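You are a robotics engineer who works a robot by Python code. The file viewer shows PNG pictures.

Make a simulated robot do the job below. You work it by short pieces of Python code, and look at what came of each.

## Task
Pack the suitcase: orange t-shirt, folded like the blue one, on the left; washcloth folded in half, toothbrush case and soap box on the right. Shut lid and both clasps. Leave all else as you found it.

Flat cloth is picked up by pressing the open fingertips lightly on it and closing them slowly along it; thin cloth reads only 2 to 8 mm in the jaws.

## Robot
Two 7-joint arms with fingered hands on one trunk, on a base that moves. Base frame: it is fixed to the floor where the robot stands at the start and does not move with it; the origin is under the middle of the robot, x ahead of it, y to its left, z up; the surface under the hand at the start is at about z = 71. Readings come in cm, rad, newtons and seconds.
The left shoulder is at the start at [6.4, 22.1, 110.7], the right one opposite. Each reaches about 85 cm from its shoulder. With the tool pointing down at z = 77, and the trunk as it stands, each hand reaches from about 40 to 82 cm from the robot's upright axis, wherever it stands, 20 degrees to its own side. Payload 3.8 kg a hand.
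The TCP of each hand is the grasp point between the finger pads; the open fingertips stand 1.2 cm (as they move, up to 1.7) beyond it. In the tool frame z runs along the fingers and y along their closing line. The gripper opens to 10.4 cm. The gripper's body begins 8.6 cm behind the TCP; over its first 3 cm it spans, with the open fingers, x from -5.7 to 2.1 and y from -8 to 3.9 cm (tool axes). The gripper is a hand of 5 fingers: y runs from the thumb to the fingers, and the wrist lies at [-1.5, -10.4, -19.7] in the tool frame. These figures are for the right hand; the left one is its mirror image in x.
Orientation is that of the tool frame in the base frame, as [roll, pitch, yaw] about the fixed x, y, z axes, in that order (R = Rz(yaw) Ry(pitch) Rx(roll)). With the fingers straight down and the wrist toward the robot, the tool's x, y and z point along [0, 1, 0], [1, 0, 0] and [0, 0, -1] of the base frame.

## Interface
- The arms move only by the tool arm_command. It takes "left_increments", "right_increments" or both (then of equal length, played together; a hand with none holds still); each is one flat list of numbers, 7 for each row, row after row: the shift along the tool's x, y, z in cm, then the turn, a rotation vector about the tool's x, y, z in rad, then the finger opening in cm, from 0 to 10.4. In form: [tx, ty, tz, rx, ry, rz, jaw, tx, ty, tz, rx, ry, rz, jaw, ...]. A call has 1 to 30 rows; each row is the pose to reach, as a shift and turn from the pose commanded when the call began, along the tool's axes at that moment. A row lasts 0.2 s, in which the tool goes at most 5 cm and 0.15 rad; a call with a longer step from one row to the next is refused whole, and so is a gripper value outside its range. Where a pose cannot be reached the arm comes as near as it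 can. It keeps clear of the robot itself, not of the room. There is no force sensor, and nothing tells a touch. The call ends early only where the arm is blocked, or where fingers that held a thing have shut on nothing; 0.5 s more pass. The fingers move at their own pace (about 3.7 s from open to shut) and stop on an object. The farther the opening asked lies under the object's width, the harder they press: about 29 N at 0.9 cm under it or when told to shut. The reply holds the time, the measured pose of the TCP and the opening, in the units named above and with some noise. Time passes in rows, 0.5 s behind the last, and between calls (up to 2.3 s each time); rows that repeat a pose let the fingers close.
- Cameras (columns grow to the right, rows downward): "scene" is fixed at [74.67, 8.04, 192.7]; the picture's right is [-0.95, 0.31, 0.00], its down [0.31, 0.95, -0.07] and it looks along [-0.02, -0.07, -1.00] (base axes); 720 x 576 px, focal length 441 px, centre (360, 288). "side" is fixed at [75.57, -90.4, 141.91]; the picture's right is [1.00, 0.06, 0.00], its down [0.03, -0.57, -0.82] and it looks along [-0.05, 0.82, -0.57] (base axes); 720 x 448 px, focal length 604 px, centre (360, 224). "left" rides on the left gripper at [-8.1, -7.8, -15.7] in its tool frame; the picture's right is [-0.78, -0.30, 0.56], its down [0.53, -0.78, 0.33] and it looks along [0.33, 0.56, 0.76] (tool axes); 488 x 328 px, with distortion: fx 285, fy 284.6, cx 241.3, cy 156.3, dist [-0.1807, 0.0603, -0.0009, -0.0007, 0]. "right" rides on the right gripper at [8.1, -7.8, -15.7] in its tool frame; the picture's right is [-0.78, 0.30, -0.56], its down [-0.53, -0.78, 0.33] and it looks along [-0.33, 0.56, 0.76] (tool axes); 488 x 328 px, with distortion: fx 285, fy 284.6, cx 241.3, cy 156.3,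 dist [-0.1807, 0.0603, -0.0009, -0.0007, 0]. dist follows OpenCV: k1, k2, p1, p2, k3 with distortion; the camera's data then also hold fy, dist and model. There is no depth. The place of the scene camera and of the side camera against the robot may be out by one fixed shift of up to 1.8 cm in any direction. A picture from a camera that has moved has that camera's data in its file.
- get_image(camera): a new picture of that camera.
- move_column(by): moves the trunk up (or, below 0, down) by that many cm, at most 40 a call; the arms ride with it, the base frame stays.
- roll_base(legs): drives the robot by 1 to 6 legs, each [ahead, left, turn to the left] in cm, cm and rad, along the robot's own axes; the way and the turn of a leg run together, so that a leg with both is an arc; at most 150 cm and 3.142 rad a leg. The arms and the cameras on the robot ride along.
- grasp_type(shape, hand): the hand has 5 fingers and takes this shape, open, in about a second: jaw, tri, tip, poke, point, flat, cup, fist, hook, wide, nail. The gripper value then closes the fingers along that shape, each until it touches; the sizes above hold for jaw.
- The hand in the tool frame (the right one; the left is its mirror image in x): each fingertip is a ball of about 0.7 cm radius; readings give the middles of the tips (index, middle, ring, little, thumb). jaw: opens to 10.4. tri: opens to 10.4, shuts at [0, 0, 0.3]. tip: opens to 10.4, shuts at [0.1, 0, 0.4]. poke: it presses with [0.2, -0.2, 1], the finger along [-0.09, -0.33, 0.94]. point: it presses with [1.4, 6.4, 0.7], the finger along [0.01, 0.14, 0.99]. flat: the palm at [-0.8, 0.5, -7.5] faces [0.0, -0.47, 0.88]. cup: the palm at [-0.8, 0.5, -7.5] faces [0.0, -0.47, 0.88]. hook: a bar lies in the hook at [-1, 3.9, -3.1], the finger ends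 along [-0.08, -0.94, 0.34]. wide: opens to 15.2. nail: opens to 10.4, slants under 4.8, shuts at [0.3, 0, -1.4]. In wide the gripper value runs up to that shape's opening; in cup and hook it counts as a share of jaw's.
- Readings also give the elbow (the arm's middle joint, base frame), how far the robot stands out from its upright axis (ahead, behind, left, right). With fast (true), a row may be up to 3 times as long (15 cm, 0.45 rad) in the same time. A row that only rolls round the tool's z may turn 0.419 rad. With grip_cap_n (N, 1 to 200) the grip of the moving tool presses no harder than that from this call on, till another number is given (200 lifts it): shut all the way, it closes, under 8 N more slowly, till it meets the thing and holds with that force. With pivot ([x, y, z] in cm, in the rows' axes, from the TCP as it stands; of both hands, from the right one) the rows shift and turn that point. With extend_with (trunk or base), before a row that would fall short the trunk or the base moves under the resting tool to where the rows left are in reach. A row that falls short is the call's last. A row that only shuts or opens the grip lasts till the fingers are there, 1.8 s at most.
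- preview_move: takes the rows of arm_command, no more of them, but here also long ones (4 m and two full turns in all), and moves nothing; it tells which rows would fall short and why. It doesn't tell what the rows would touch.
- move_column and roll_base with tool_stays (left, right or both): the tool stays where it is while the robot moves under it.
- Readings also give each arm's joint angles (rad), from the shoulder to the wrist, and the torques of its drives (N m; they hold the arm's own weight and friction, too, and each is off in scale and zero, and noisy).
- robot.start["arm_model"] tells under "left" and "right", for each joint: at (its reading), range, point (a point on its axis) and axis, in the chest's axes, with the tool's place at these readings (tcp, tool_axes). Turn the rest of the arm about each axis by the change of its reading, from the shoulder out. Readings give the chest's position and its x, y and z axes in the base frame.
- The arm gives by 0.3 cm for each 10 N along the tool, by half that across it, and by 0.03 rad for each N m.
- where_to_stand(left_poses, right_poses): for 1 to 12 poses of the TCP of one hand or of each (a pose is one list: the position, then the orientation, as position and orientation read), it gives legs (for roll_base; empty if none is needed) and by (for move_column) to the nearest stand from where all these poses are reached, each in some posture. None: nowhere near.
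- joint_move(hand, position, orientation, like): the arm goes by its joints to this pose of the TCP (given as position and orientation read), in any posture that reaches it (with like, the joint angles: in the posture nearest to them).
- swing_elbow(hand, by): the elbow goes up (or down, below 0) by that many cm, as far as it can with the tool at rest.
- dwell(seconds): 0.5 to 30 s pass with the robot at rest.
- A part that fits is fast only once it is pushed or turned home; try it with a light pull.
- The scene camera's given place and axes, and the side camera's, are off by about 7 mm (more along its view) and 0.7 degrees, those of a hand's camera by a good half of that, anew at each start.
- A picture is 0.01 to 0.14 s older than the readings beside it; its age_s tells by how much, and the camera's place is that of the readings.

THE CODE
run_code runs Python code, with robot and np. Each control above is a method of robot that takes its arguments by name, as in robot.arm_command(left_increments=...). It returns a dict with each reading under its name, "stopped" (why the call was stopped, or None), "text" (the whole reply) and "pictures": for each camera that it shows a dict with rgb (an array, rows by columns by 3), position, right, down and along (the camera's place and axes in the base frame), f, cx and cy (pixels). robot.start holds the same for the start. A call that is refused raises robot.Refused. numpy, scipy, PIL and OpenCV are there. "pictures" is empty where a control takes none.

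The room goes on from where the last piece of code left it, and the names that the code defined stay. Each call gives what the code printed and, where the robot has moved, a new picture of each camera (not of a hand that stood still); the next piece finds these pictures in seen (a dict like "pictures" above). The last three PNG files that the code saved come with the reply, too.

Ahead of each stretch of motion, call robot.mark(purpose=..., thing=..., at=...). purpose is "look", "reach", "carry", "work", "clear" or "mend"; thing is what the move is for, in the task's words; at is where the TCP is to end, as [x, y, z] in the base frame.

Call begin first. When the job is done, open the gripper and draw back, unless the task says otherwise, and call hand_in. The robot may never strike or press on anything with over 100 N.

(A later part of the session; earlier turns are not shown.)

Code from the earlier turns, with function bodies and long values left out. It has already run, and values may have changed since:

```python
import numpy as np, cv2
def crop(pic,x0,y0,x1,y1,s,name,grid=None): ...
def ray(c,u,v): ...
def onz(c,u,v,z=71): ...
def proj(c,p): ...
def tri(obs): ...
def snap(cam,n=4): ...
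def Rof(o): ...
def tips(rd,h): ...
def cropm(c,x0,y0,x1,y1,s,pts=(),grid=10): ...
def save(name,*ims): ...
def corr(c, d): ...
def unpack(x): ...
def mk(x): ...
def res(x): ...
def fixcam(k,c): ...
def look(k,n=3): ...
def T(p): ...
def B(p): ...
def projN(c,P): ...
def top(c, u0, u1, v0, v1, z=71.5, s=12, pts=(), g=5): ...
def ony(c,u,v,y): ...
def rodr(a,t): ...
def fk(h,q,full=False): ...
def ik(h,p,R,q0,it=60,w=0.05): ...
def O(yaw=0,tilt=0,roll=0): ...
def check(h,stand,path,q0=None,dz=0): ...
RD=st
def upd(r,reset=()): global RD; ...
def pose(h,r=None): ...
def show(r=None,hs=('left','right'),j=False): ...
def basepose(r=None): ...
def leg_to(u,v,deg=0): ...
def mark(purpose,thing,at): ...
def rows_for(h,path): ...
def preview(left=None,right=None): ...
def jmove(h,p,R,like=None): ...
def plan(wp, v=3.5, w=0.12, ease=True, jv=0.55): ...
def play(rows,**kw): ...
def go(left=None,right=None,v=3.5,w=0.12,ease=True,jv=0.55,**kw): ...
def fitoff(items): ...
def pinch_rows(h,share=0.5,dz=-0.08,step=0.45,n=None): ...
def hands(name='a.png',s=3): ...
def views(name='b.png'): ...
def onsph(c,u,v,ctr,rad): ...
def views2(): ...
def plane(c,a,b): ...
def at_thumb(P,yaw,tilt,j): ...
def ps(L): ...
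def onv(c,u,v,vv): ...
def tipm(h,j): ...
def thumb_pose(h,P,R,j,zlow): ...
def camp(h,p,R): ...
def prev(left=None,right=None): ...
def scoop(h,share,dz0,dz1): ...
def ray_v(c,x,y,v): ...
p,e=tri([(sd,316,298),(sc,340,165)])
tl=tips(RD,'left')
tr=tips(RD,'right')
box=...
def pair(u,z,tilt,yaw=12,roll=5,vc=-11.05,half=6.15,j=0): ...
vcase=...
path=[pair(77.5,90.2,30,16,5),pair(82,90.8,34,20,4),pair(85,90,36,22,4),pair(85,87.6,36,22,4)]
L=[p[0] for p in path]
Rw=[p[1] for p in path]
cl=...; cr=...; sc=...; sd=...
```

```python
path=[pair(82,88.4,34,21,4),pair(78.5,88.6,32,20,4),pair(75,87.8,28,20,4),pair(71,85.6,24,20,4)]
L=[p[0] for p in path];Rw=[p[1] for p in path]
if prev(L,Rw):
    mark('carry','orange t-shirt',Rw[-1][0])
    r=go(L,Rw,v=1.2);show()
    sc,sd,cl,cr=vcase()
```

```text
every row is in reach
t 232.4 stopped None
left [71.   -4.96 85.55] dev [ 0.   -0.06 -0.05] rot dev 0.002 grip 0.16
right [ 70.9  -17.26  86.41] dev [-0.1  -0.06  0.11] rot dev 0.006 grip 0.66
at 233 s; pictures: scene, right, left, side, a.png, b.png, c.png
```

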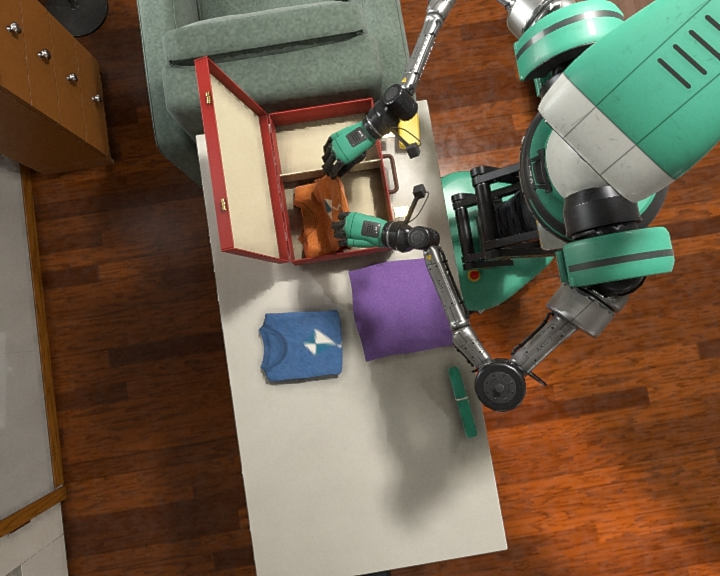

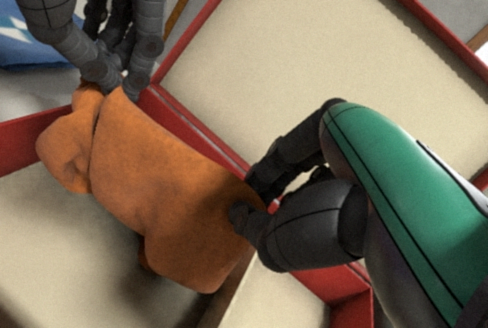

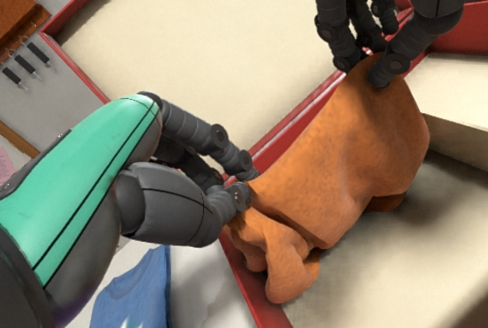

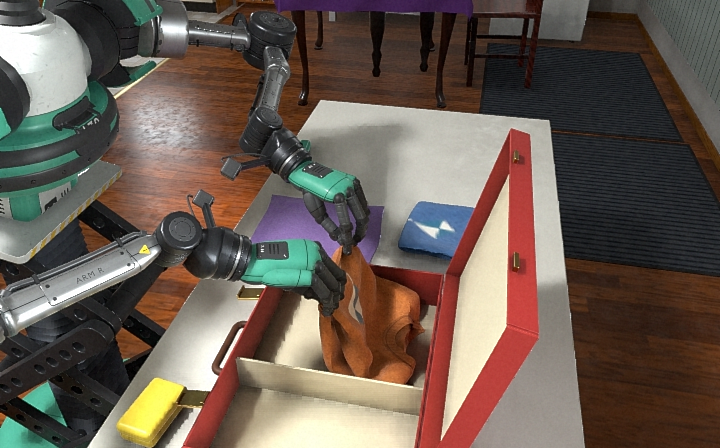

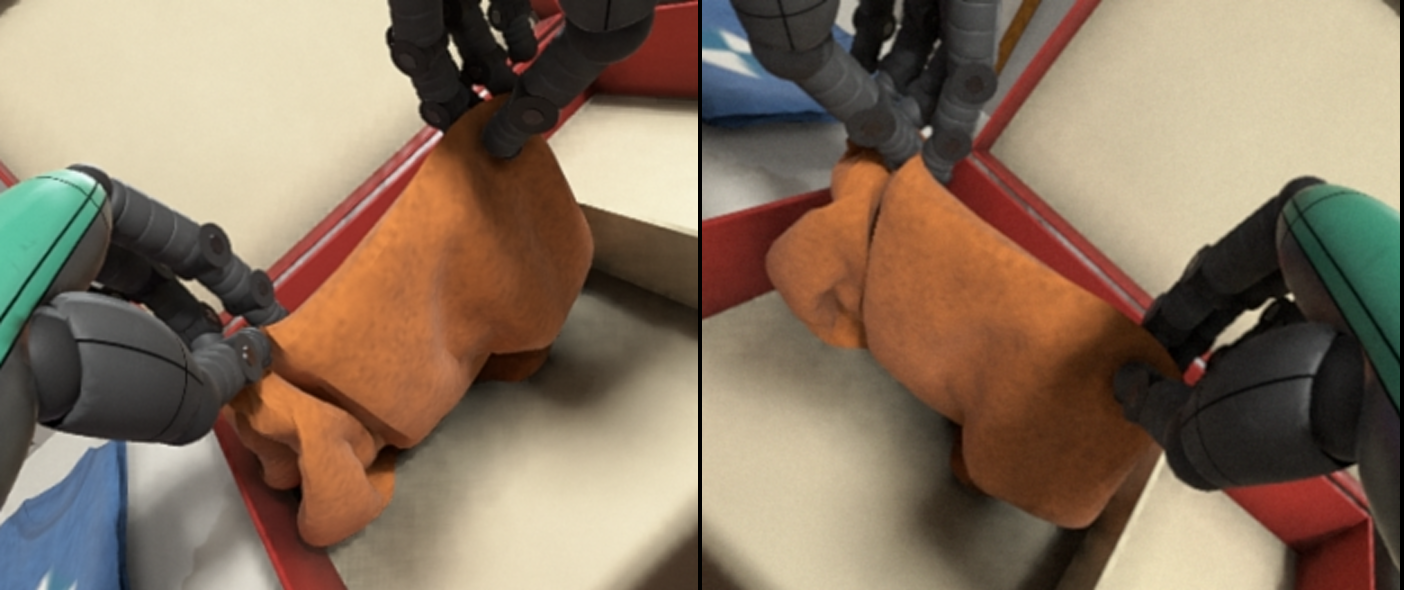

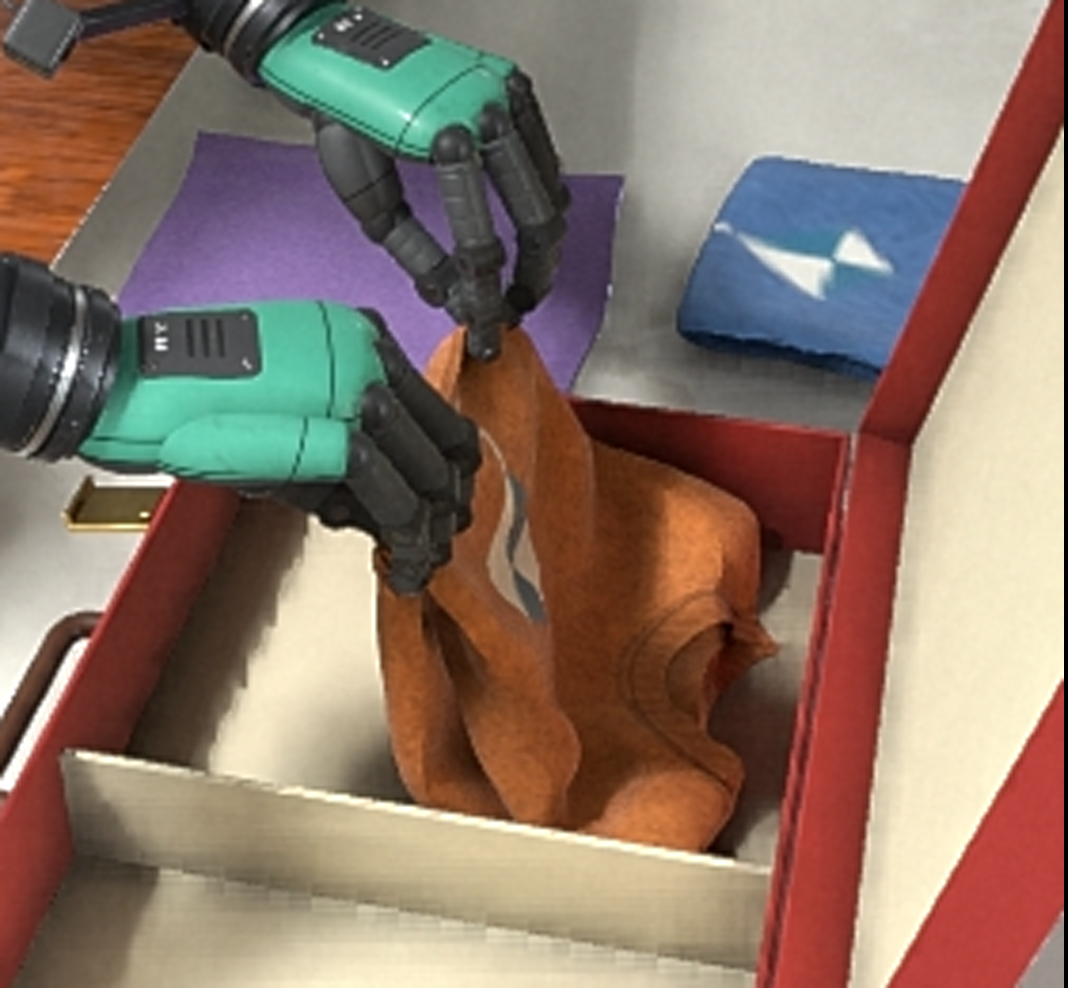

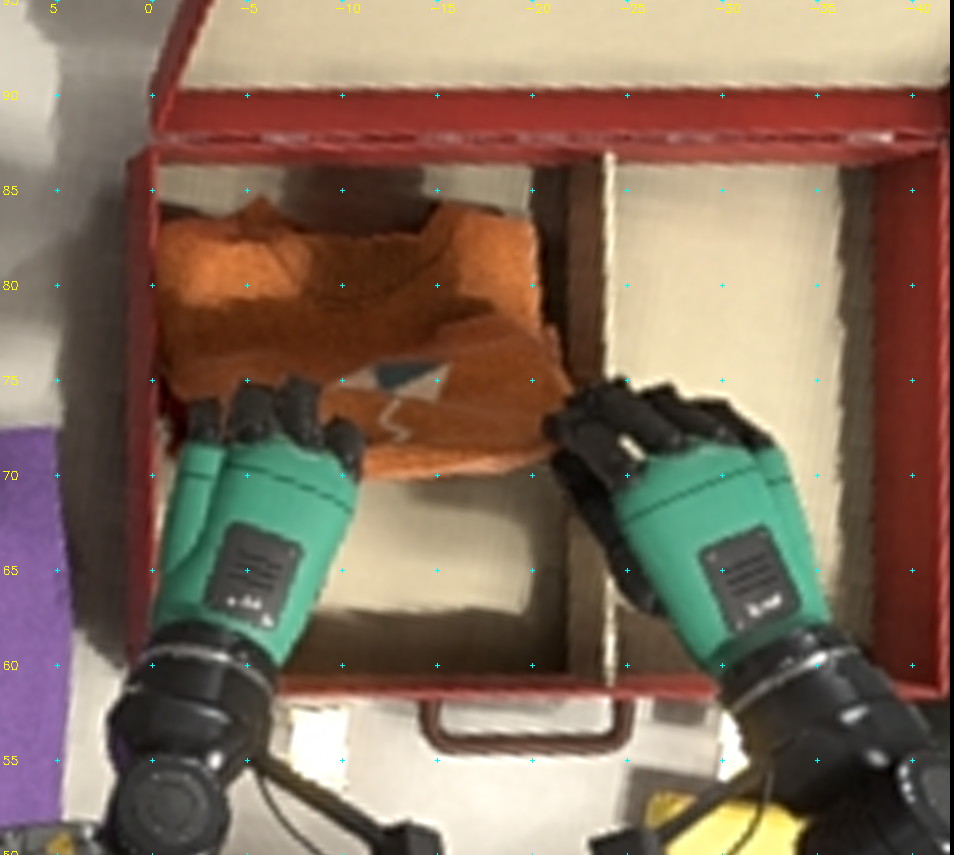

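```python
path=[pair(66.8,83.2,19,20,4),pair(63.3,80.2,14,20,4)]
L=[p[0] for p in path];Rw=[p[1] for p in path]
if prev(L,Rw):
    mark('carry','orange t-shirt',Rw[-1][0])
    r=go(L,Rw,v=1.1);show()
    sc,sd,cl,cr=vcase()
```

```text
every row is in reach
t 235.1 stopped None
left [63.29 -4.95 80.21] dev [-0.01 -0.05  0.01] rot dev 0.004 grip 0.16
right [ 63.23 -17.23  80.99] dev [-0.07 -0.03  0.09] rot dev 0.005 grip 0.55
at 235 s; pictures: scene, right, left, side, a.png, b.png, c.png
```

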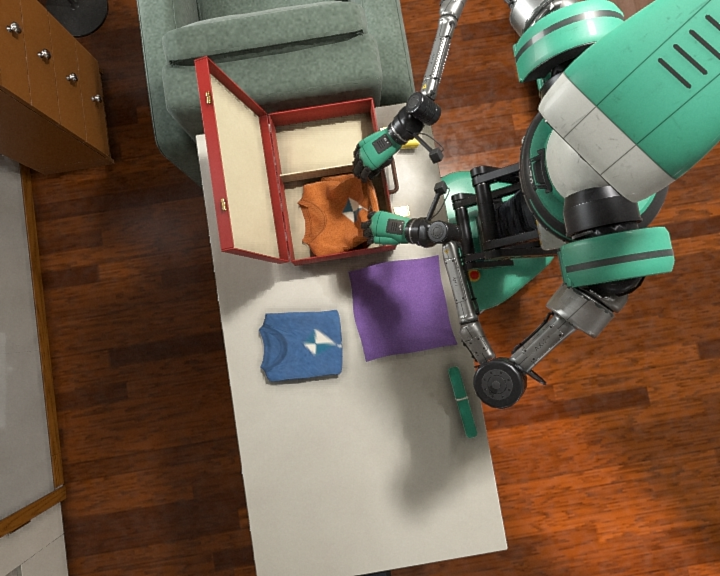

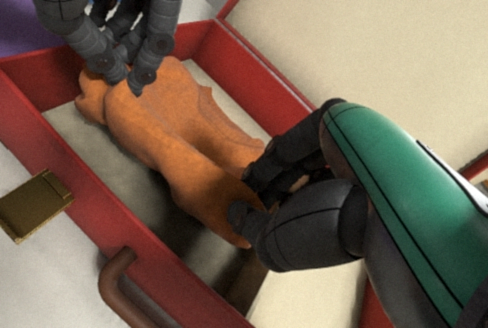

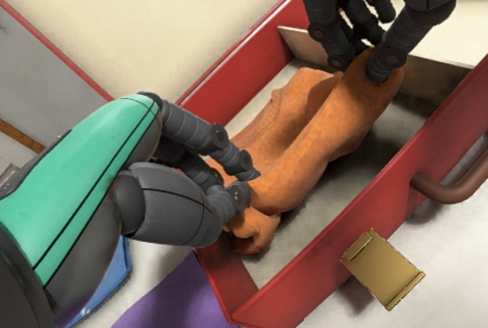

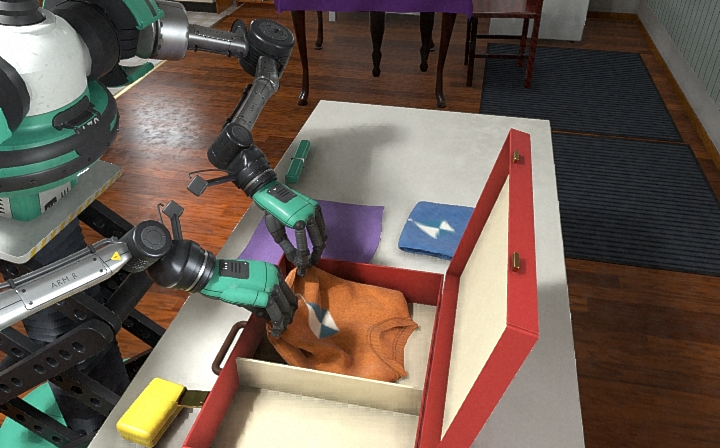

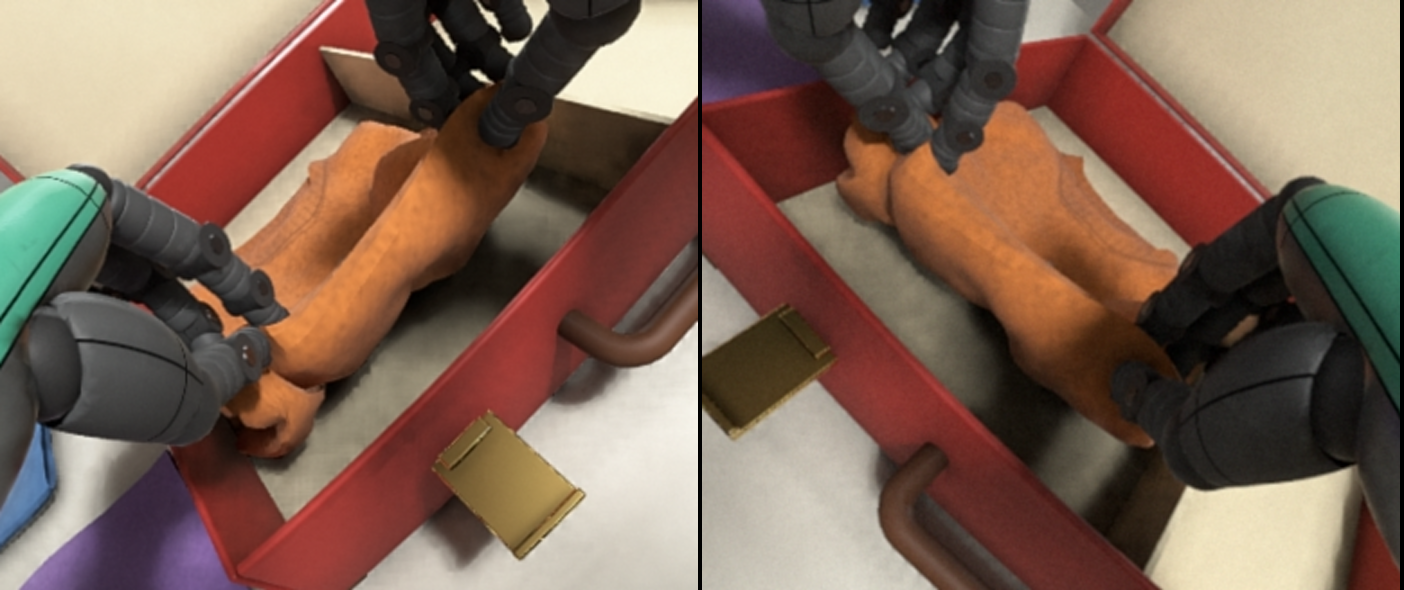

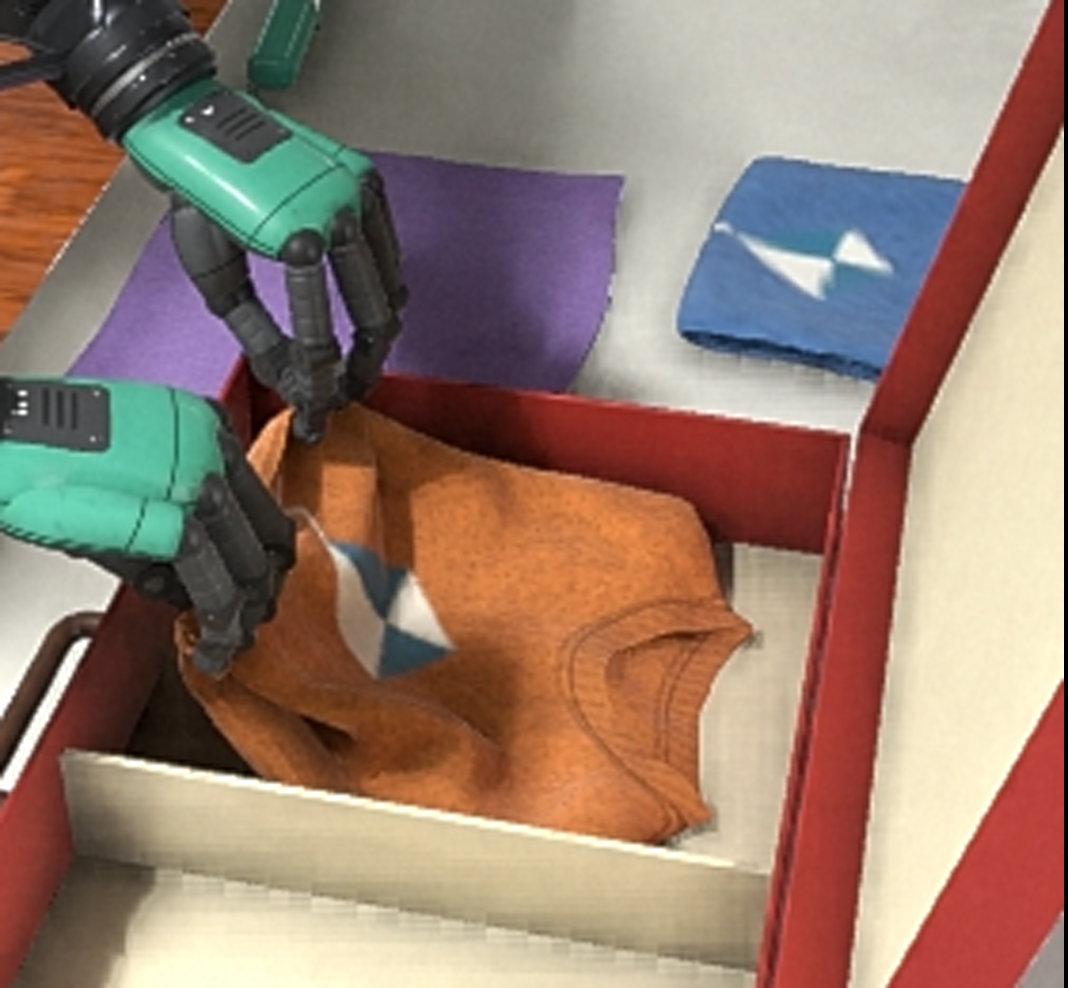

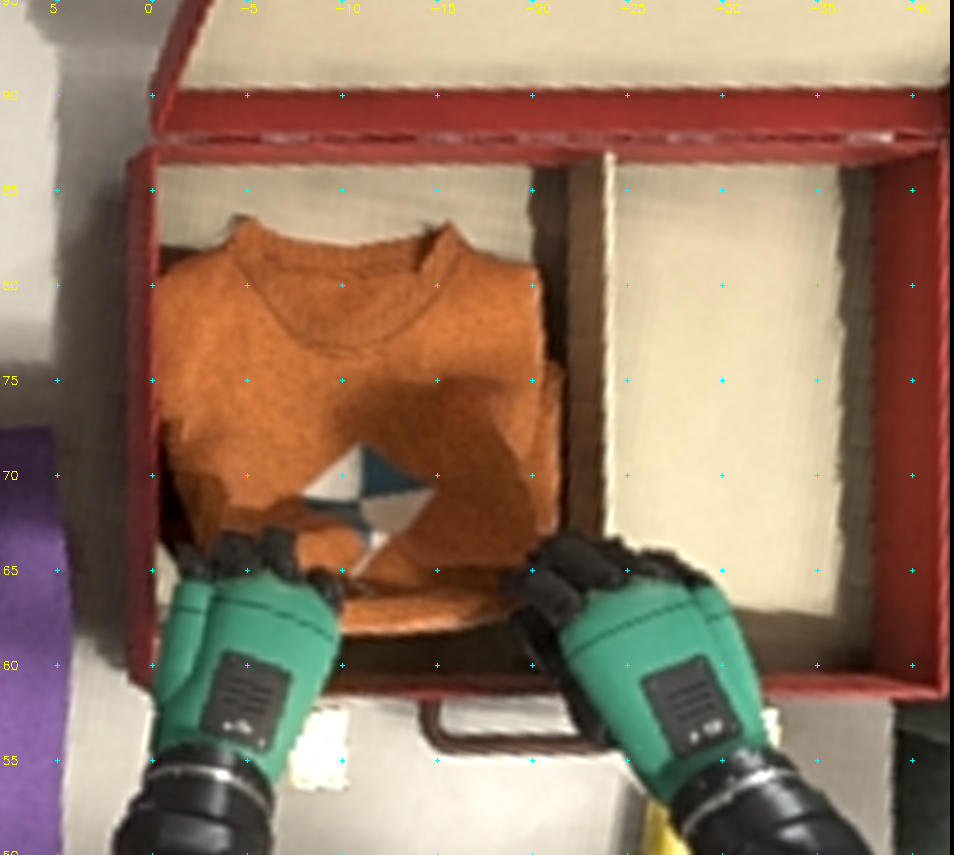

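```python
l1,r1=pair(62.3,77.7,8,23,4)
l2,r2=pair(62.7,77.8,8,23,4,j=2.6,half=6.0)
l3,r3=pair(63.2,82,6,23,4,j=3.2,half=6.3)
l4,r4=pair(63,89,4,20,2,j=3.5,half=10)
L=[l1,l2,l3,l4];Rw=[r1,r2,r3,r4]
for l,r_ in zip(L,Rw):
    a,b=camp('right',np.array(r_[0]),r_[1])+[0,-.3,0],camp('left',np.array(l[0]),l[1])+[0,.5,0];print(np.linalg.norm(a-b))
if prev(L,Rw):
    mark('carry','orange t-shirt',r1[0])
    r=go([l1],[r1],v=0.8)
    mark('clear','orange t-shirt',r4[0])
    r=go(L[1:],Rw[1:],v=[1,1.5,2.5],jv=0.4);show()
    sc,sd,cl,cr=vcase()
```

```text
8.071674389681128
7.772848192625435
7.958721018267567
12.719979825418378
every row is in reach
t 242.0 stopped None
left [63.   -1.08 89.  ] dev [ 0.   -0.03  0.  ] rot dev 0.006 grip 3.55
right [ 62.99 -21.12  89.74] dev [-0.01 -0.07  0.04] rot dev 0.002 grip 3.35
at 242 s; pictures: scene, right, left, side, a.png, b.png, c.png
```

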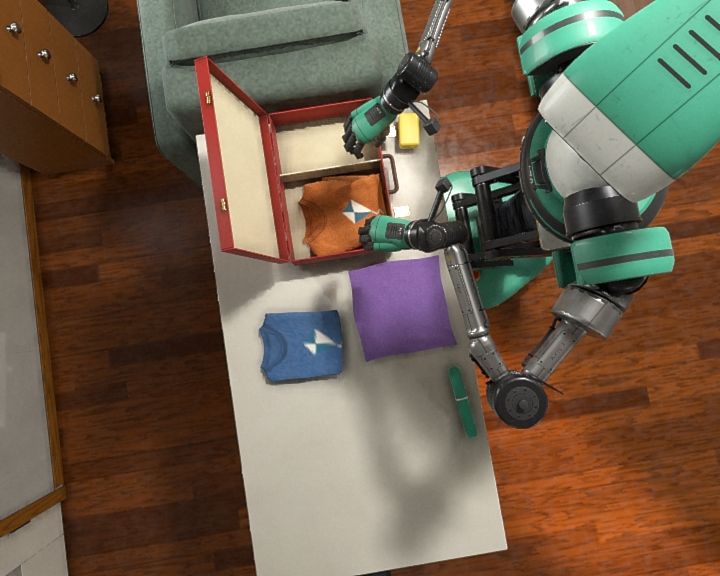

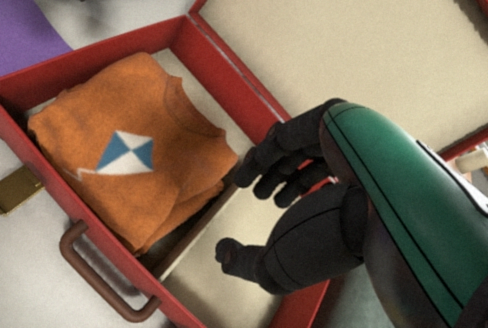

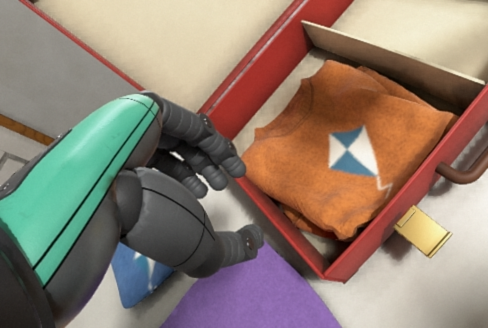

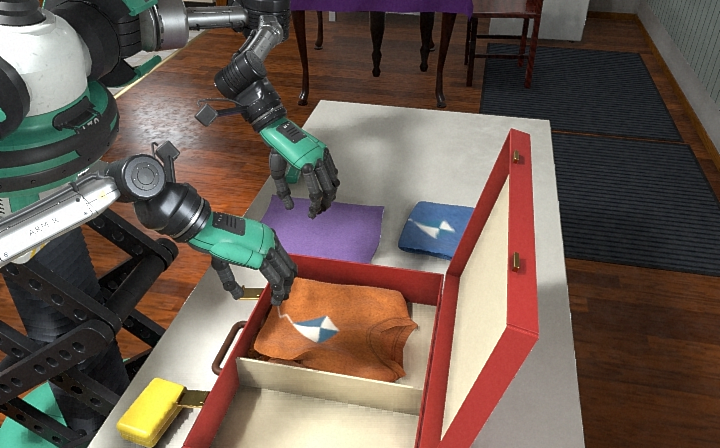

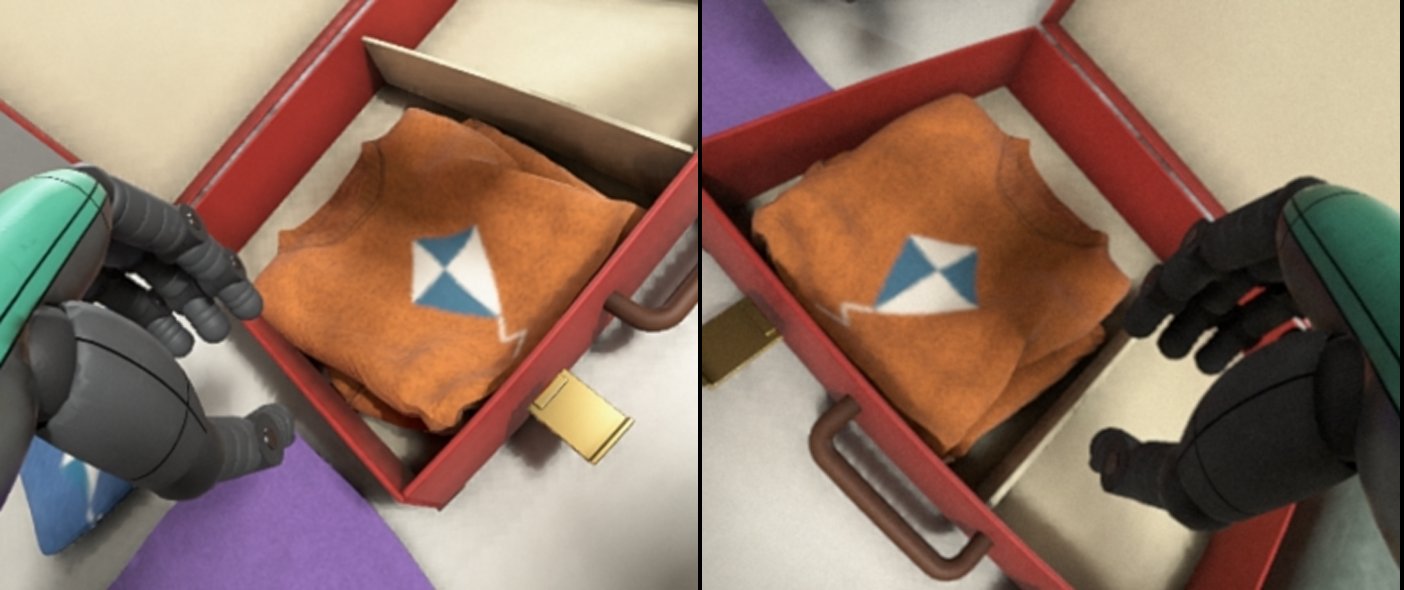

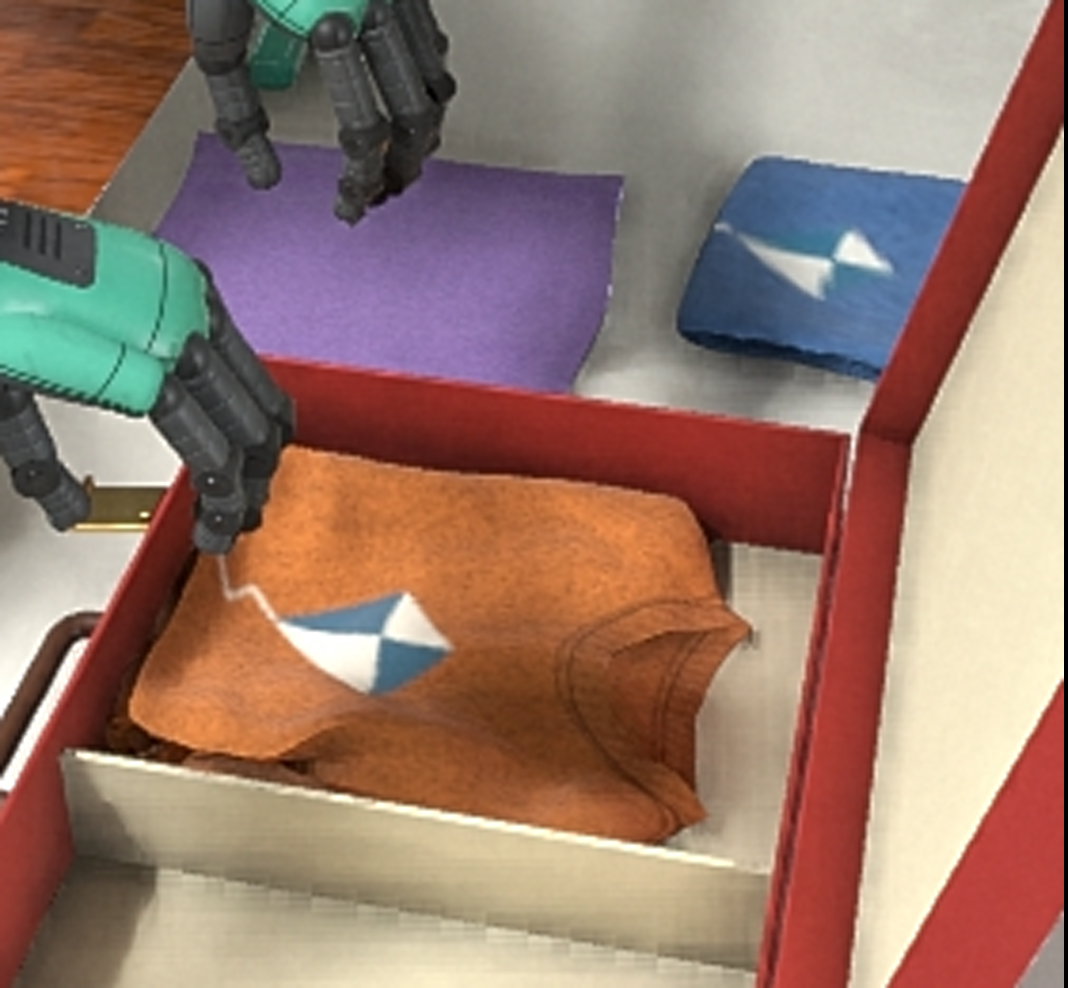

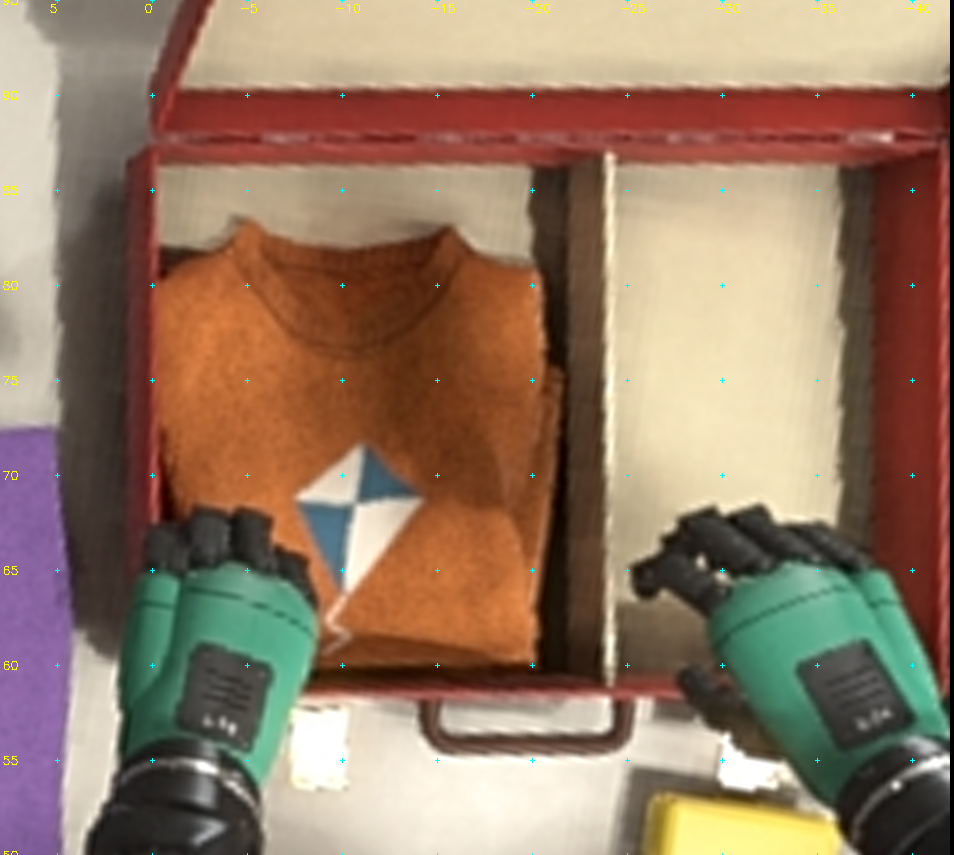

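```python
cl=look('left',4);cr=look('right',4);sc=look('scene',4);sd=look('side',4)
pts={'kite centre':((100+444/1.8,270/1.8),((938-702)/1.8,269/1.8)),'kite bottom':((100+499/1.8,317/1.8),((875-702)/1.8,310/1.8)),'kite top':((100+413/1.8,240/1.8),((977-702)/1.8,249/1.8)),
'kite left':((100+412/1.8,302/1.8),((912-702)/1.8,235/1.8)),'kite right':((100+476/1.8,226/1.8),((978-702)/1.8,308/1.8)),'collarL':((100+279/1.8,232/1.8),((1029-702)/1.8,139/1.8)),'collarR':((100+363/1.8,142/1.8),((1107-702)/1.8,232/1.8)),
'hemR':((100+470/1.8,119/1.8),((1103-702)/1.8,328/1.8)),'shoulderR':((100+411/1.8,108/1.8),((1129-702)/1.8,281/1.8)),'rimBL':((100+366/1.8,37/1.8),((1235-702)/1.8,250/1.8))}
for k,(a,b) in pts.items():
    p,e=tri([(cl,*a),(cr,*b)]);print(k,T(p),e)
save('a.png',top(sc,55,88,-25,3,z=74.5,s=24),top(sc,72,105,8,36,z=73,s=24))
save('b.png',cropm(cl,220,30,480,290,4,grid=0));save('c.png',cropm(cr,0,30,260,290,4,grid=0))
```

```text
kite centre [ 67.39 -10.78  75.04] [0.44, 0.44]
kite bottom [ 62.9  -10.47  74.48] [0.41, 0.41]
kite top [ 70.38 -11.21  75.25] [0.4, 0.4]
kite left [67.73 -8.   74.79] [0.44, 0.44]
kite right [ 67.63 -14.23  75.11] [0.41, 0.41]
collarL [81.42 -6.   74.12] [0.55, 0.55]
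collarR [ 80.54 -15.84  74.56] [0.54, 0.54]
hemR [ 73.36 -20.72  75.39] [0.51, 0.51]
shoulderR [ 78.24 -19.74  75.31] [0.44, 0.44]
rimBL [ 87.04 -23.97  77.08] [1.21, 1.21]
at 242 s; pictures: a.png, b.png, c.png
```

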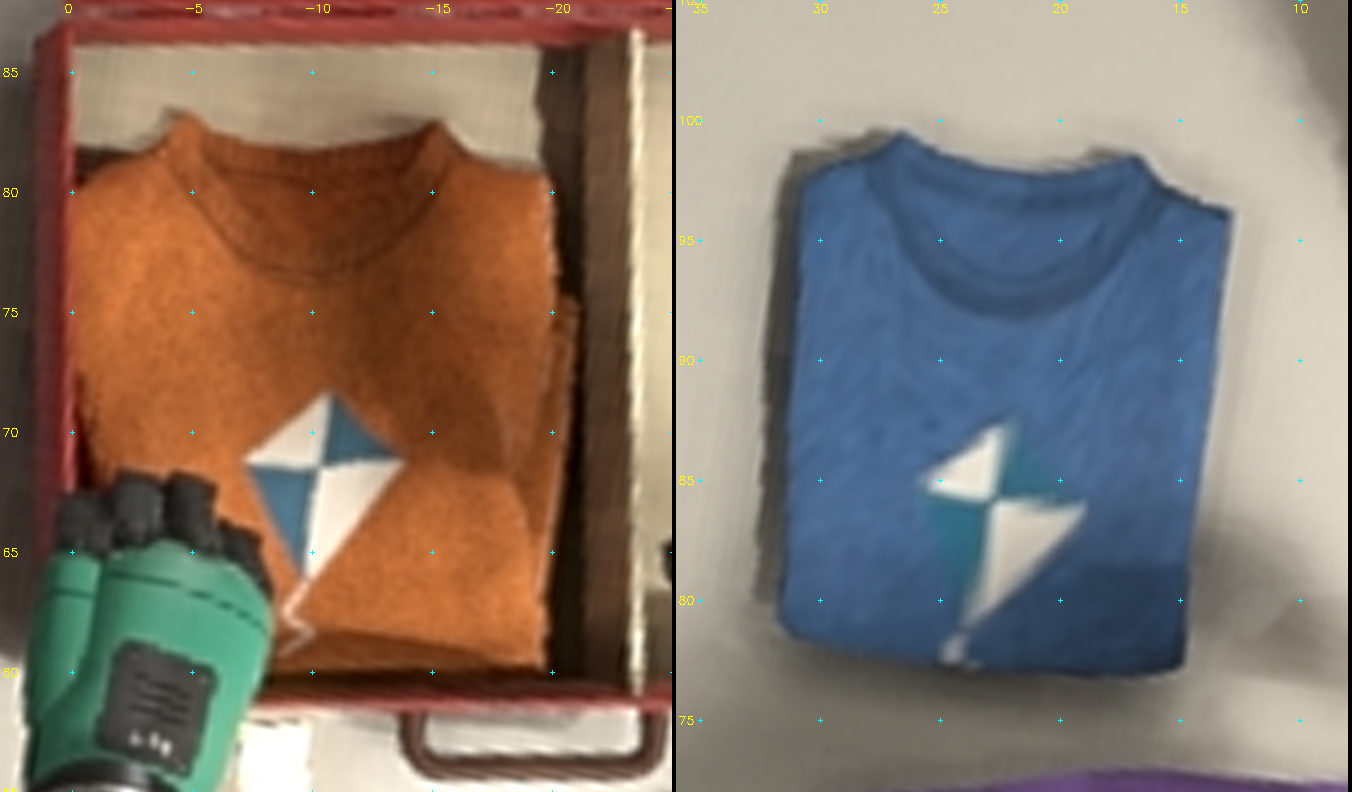

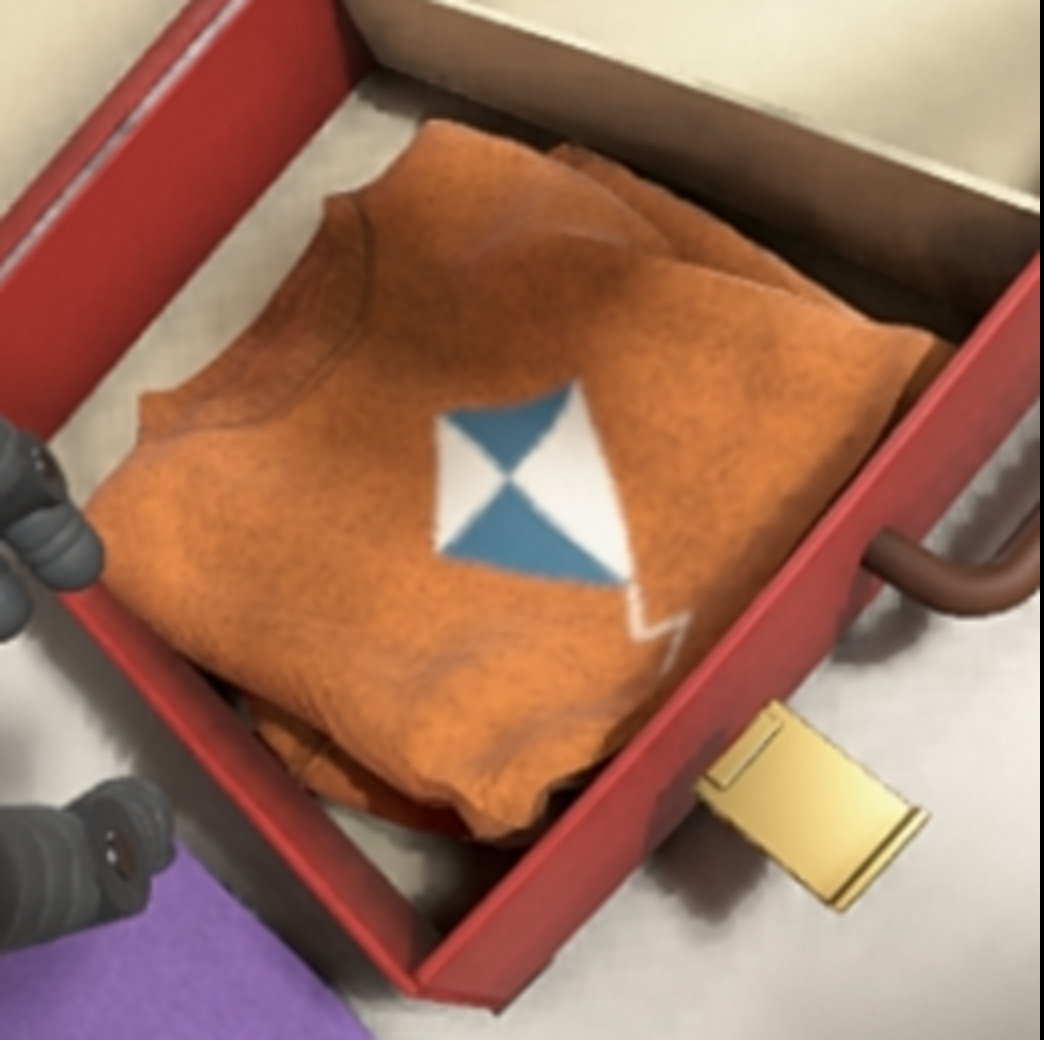

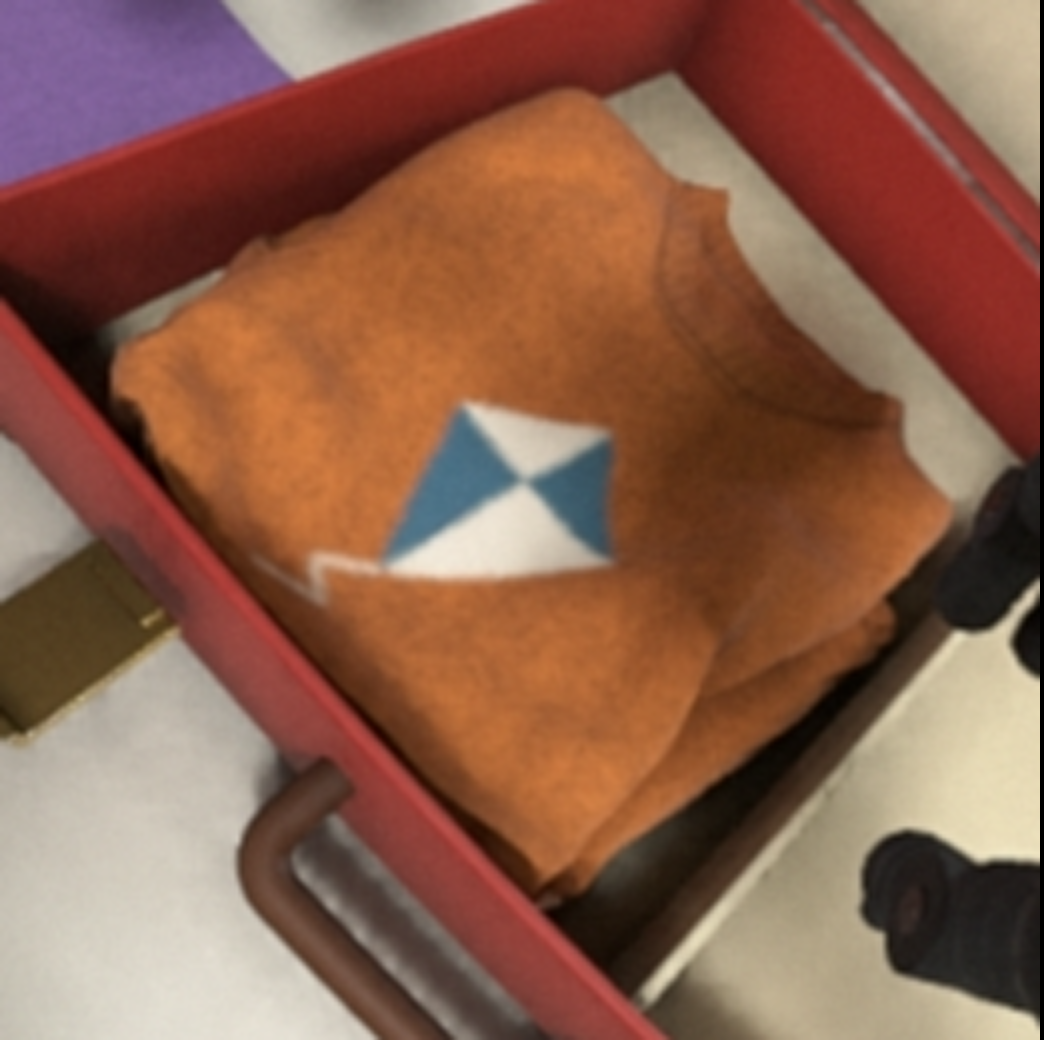

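```python
for z in (72.2,73):
    print(z,'hem left',T(onz(cl,295,225,z)),T(onz(cl,282,207,z)),T(onz(cr,66,90,z)),' hem right',T(onz(cl,361,66,z)),T(onz(cr,222,184,z)))
cl=look('left',8);cr=look('right',8)
def gam(im,g=0.65): return (255*(im/255.)**g).astype(np.uint8)
save('a.png',gam(cropm(cl,250,170,370,260,10,grid=0)))
save('b.png',gam(top(cl,56,88,-25,3,z=72.8,s=24)),gam(top(cr,56,88,-25,3,z=72.8,s=24)))
save('c.png',gam(cropm(cr,10,50,130,140,10,grid=0)))
```

```text
72.2 hem left [66.82 -0.33 72.2 ] [69.84 -0.7  72.2 ] [67.96  0.69 72.2 ]  hem right [ 75.1  -22.31  72.2 ] [ 76.03 -21.26  72.2 ]
73 hem left [66.44 -0.45 73.  ] [69.38 -0.81 73.  ] [67.59  0.25 73.  ]  hem right [ 74.51 -21.87  73.  ] [ 75.45 -21.15  73.  ]
at 242 s; pictures: a.png, b.png, c.png
```

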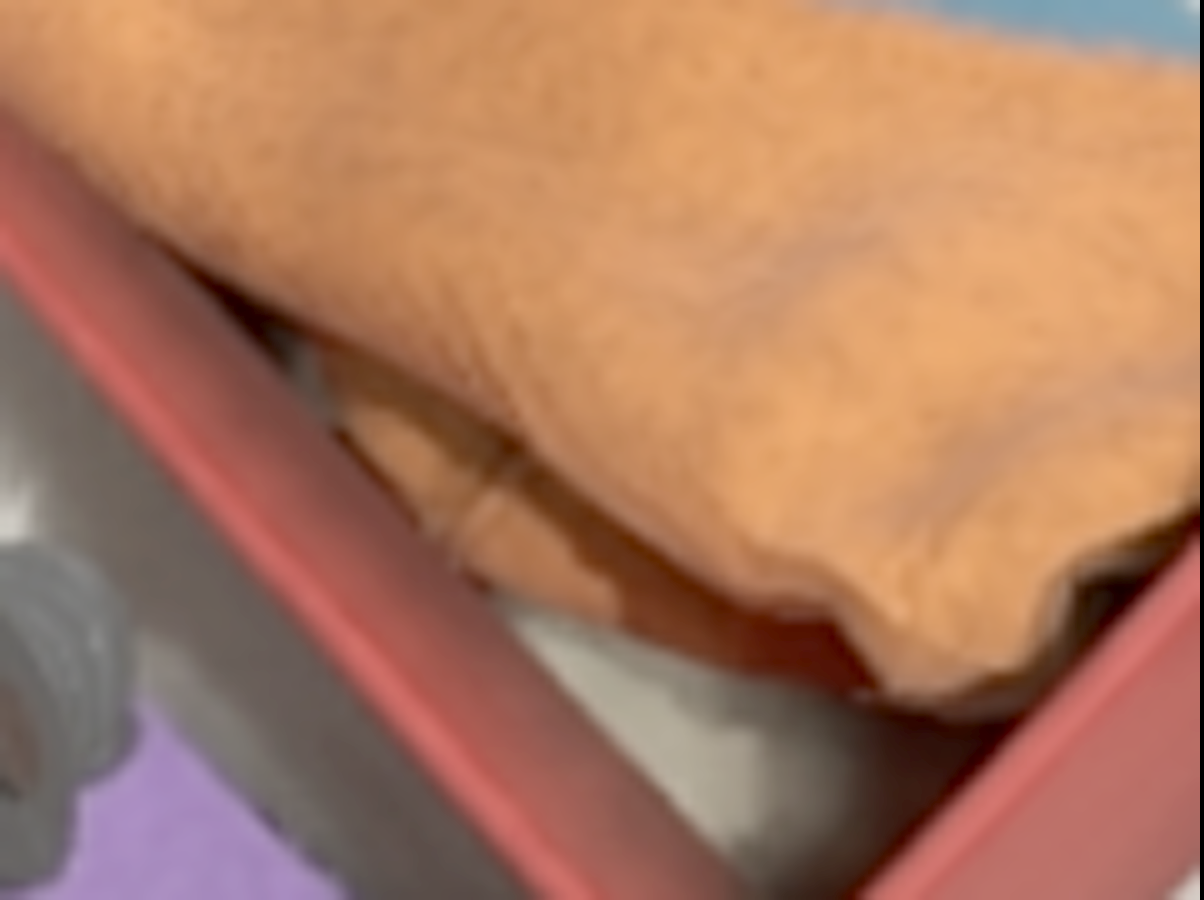

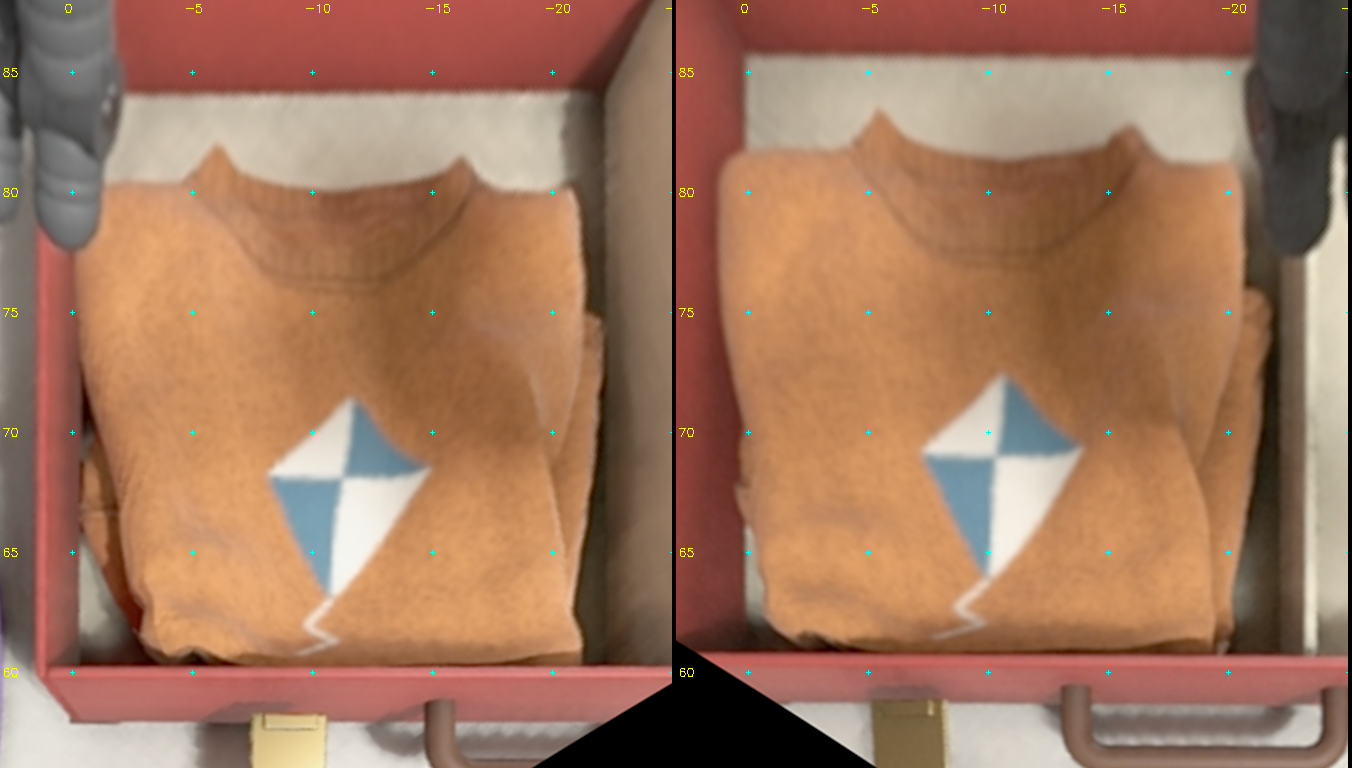

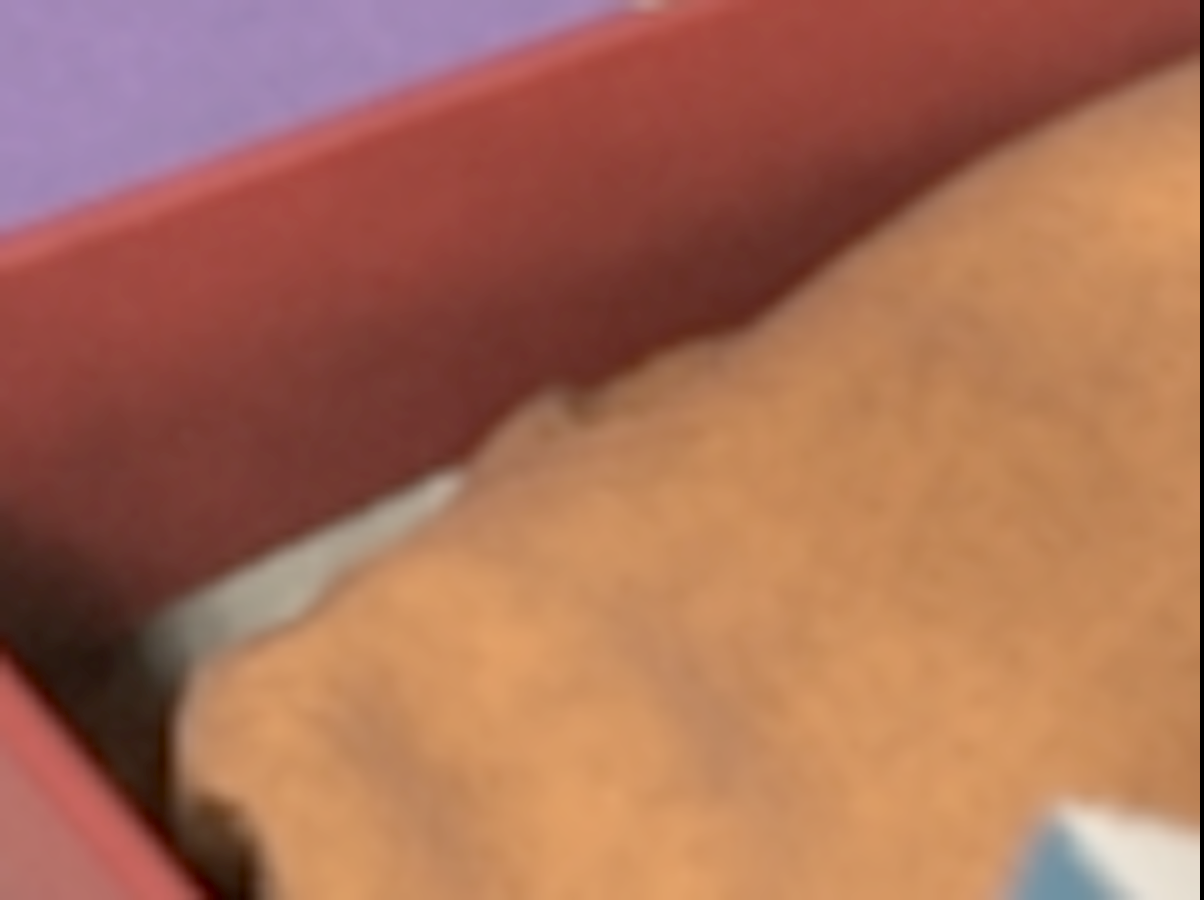

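```python
c0=dict(sc);c0['rgb']=robot.start['pictures']['scene']['rgb']
save('a.png',top(c0,42,108,22,86,z=71.6,s=15))
save('b.png',gam(cropm(sd,385,190,500,265,10,grid=0)))
```

```text
at 242 s; pictures: a.png, b.png
```

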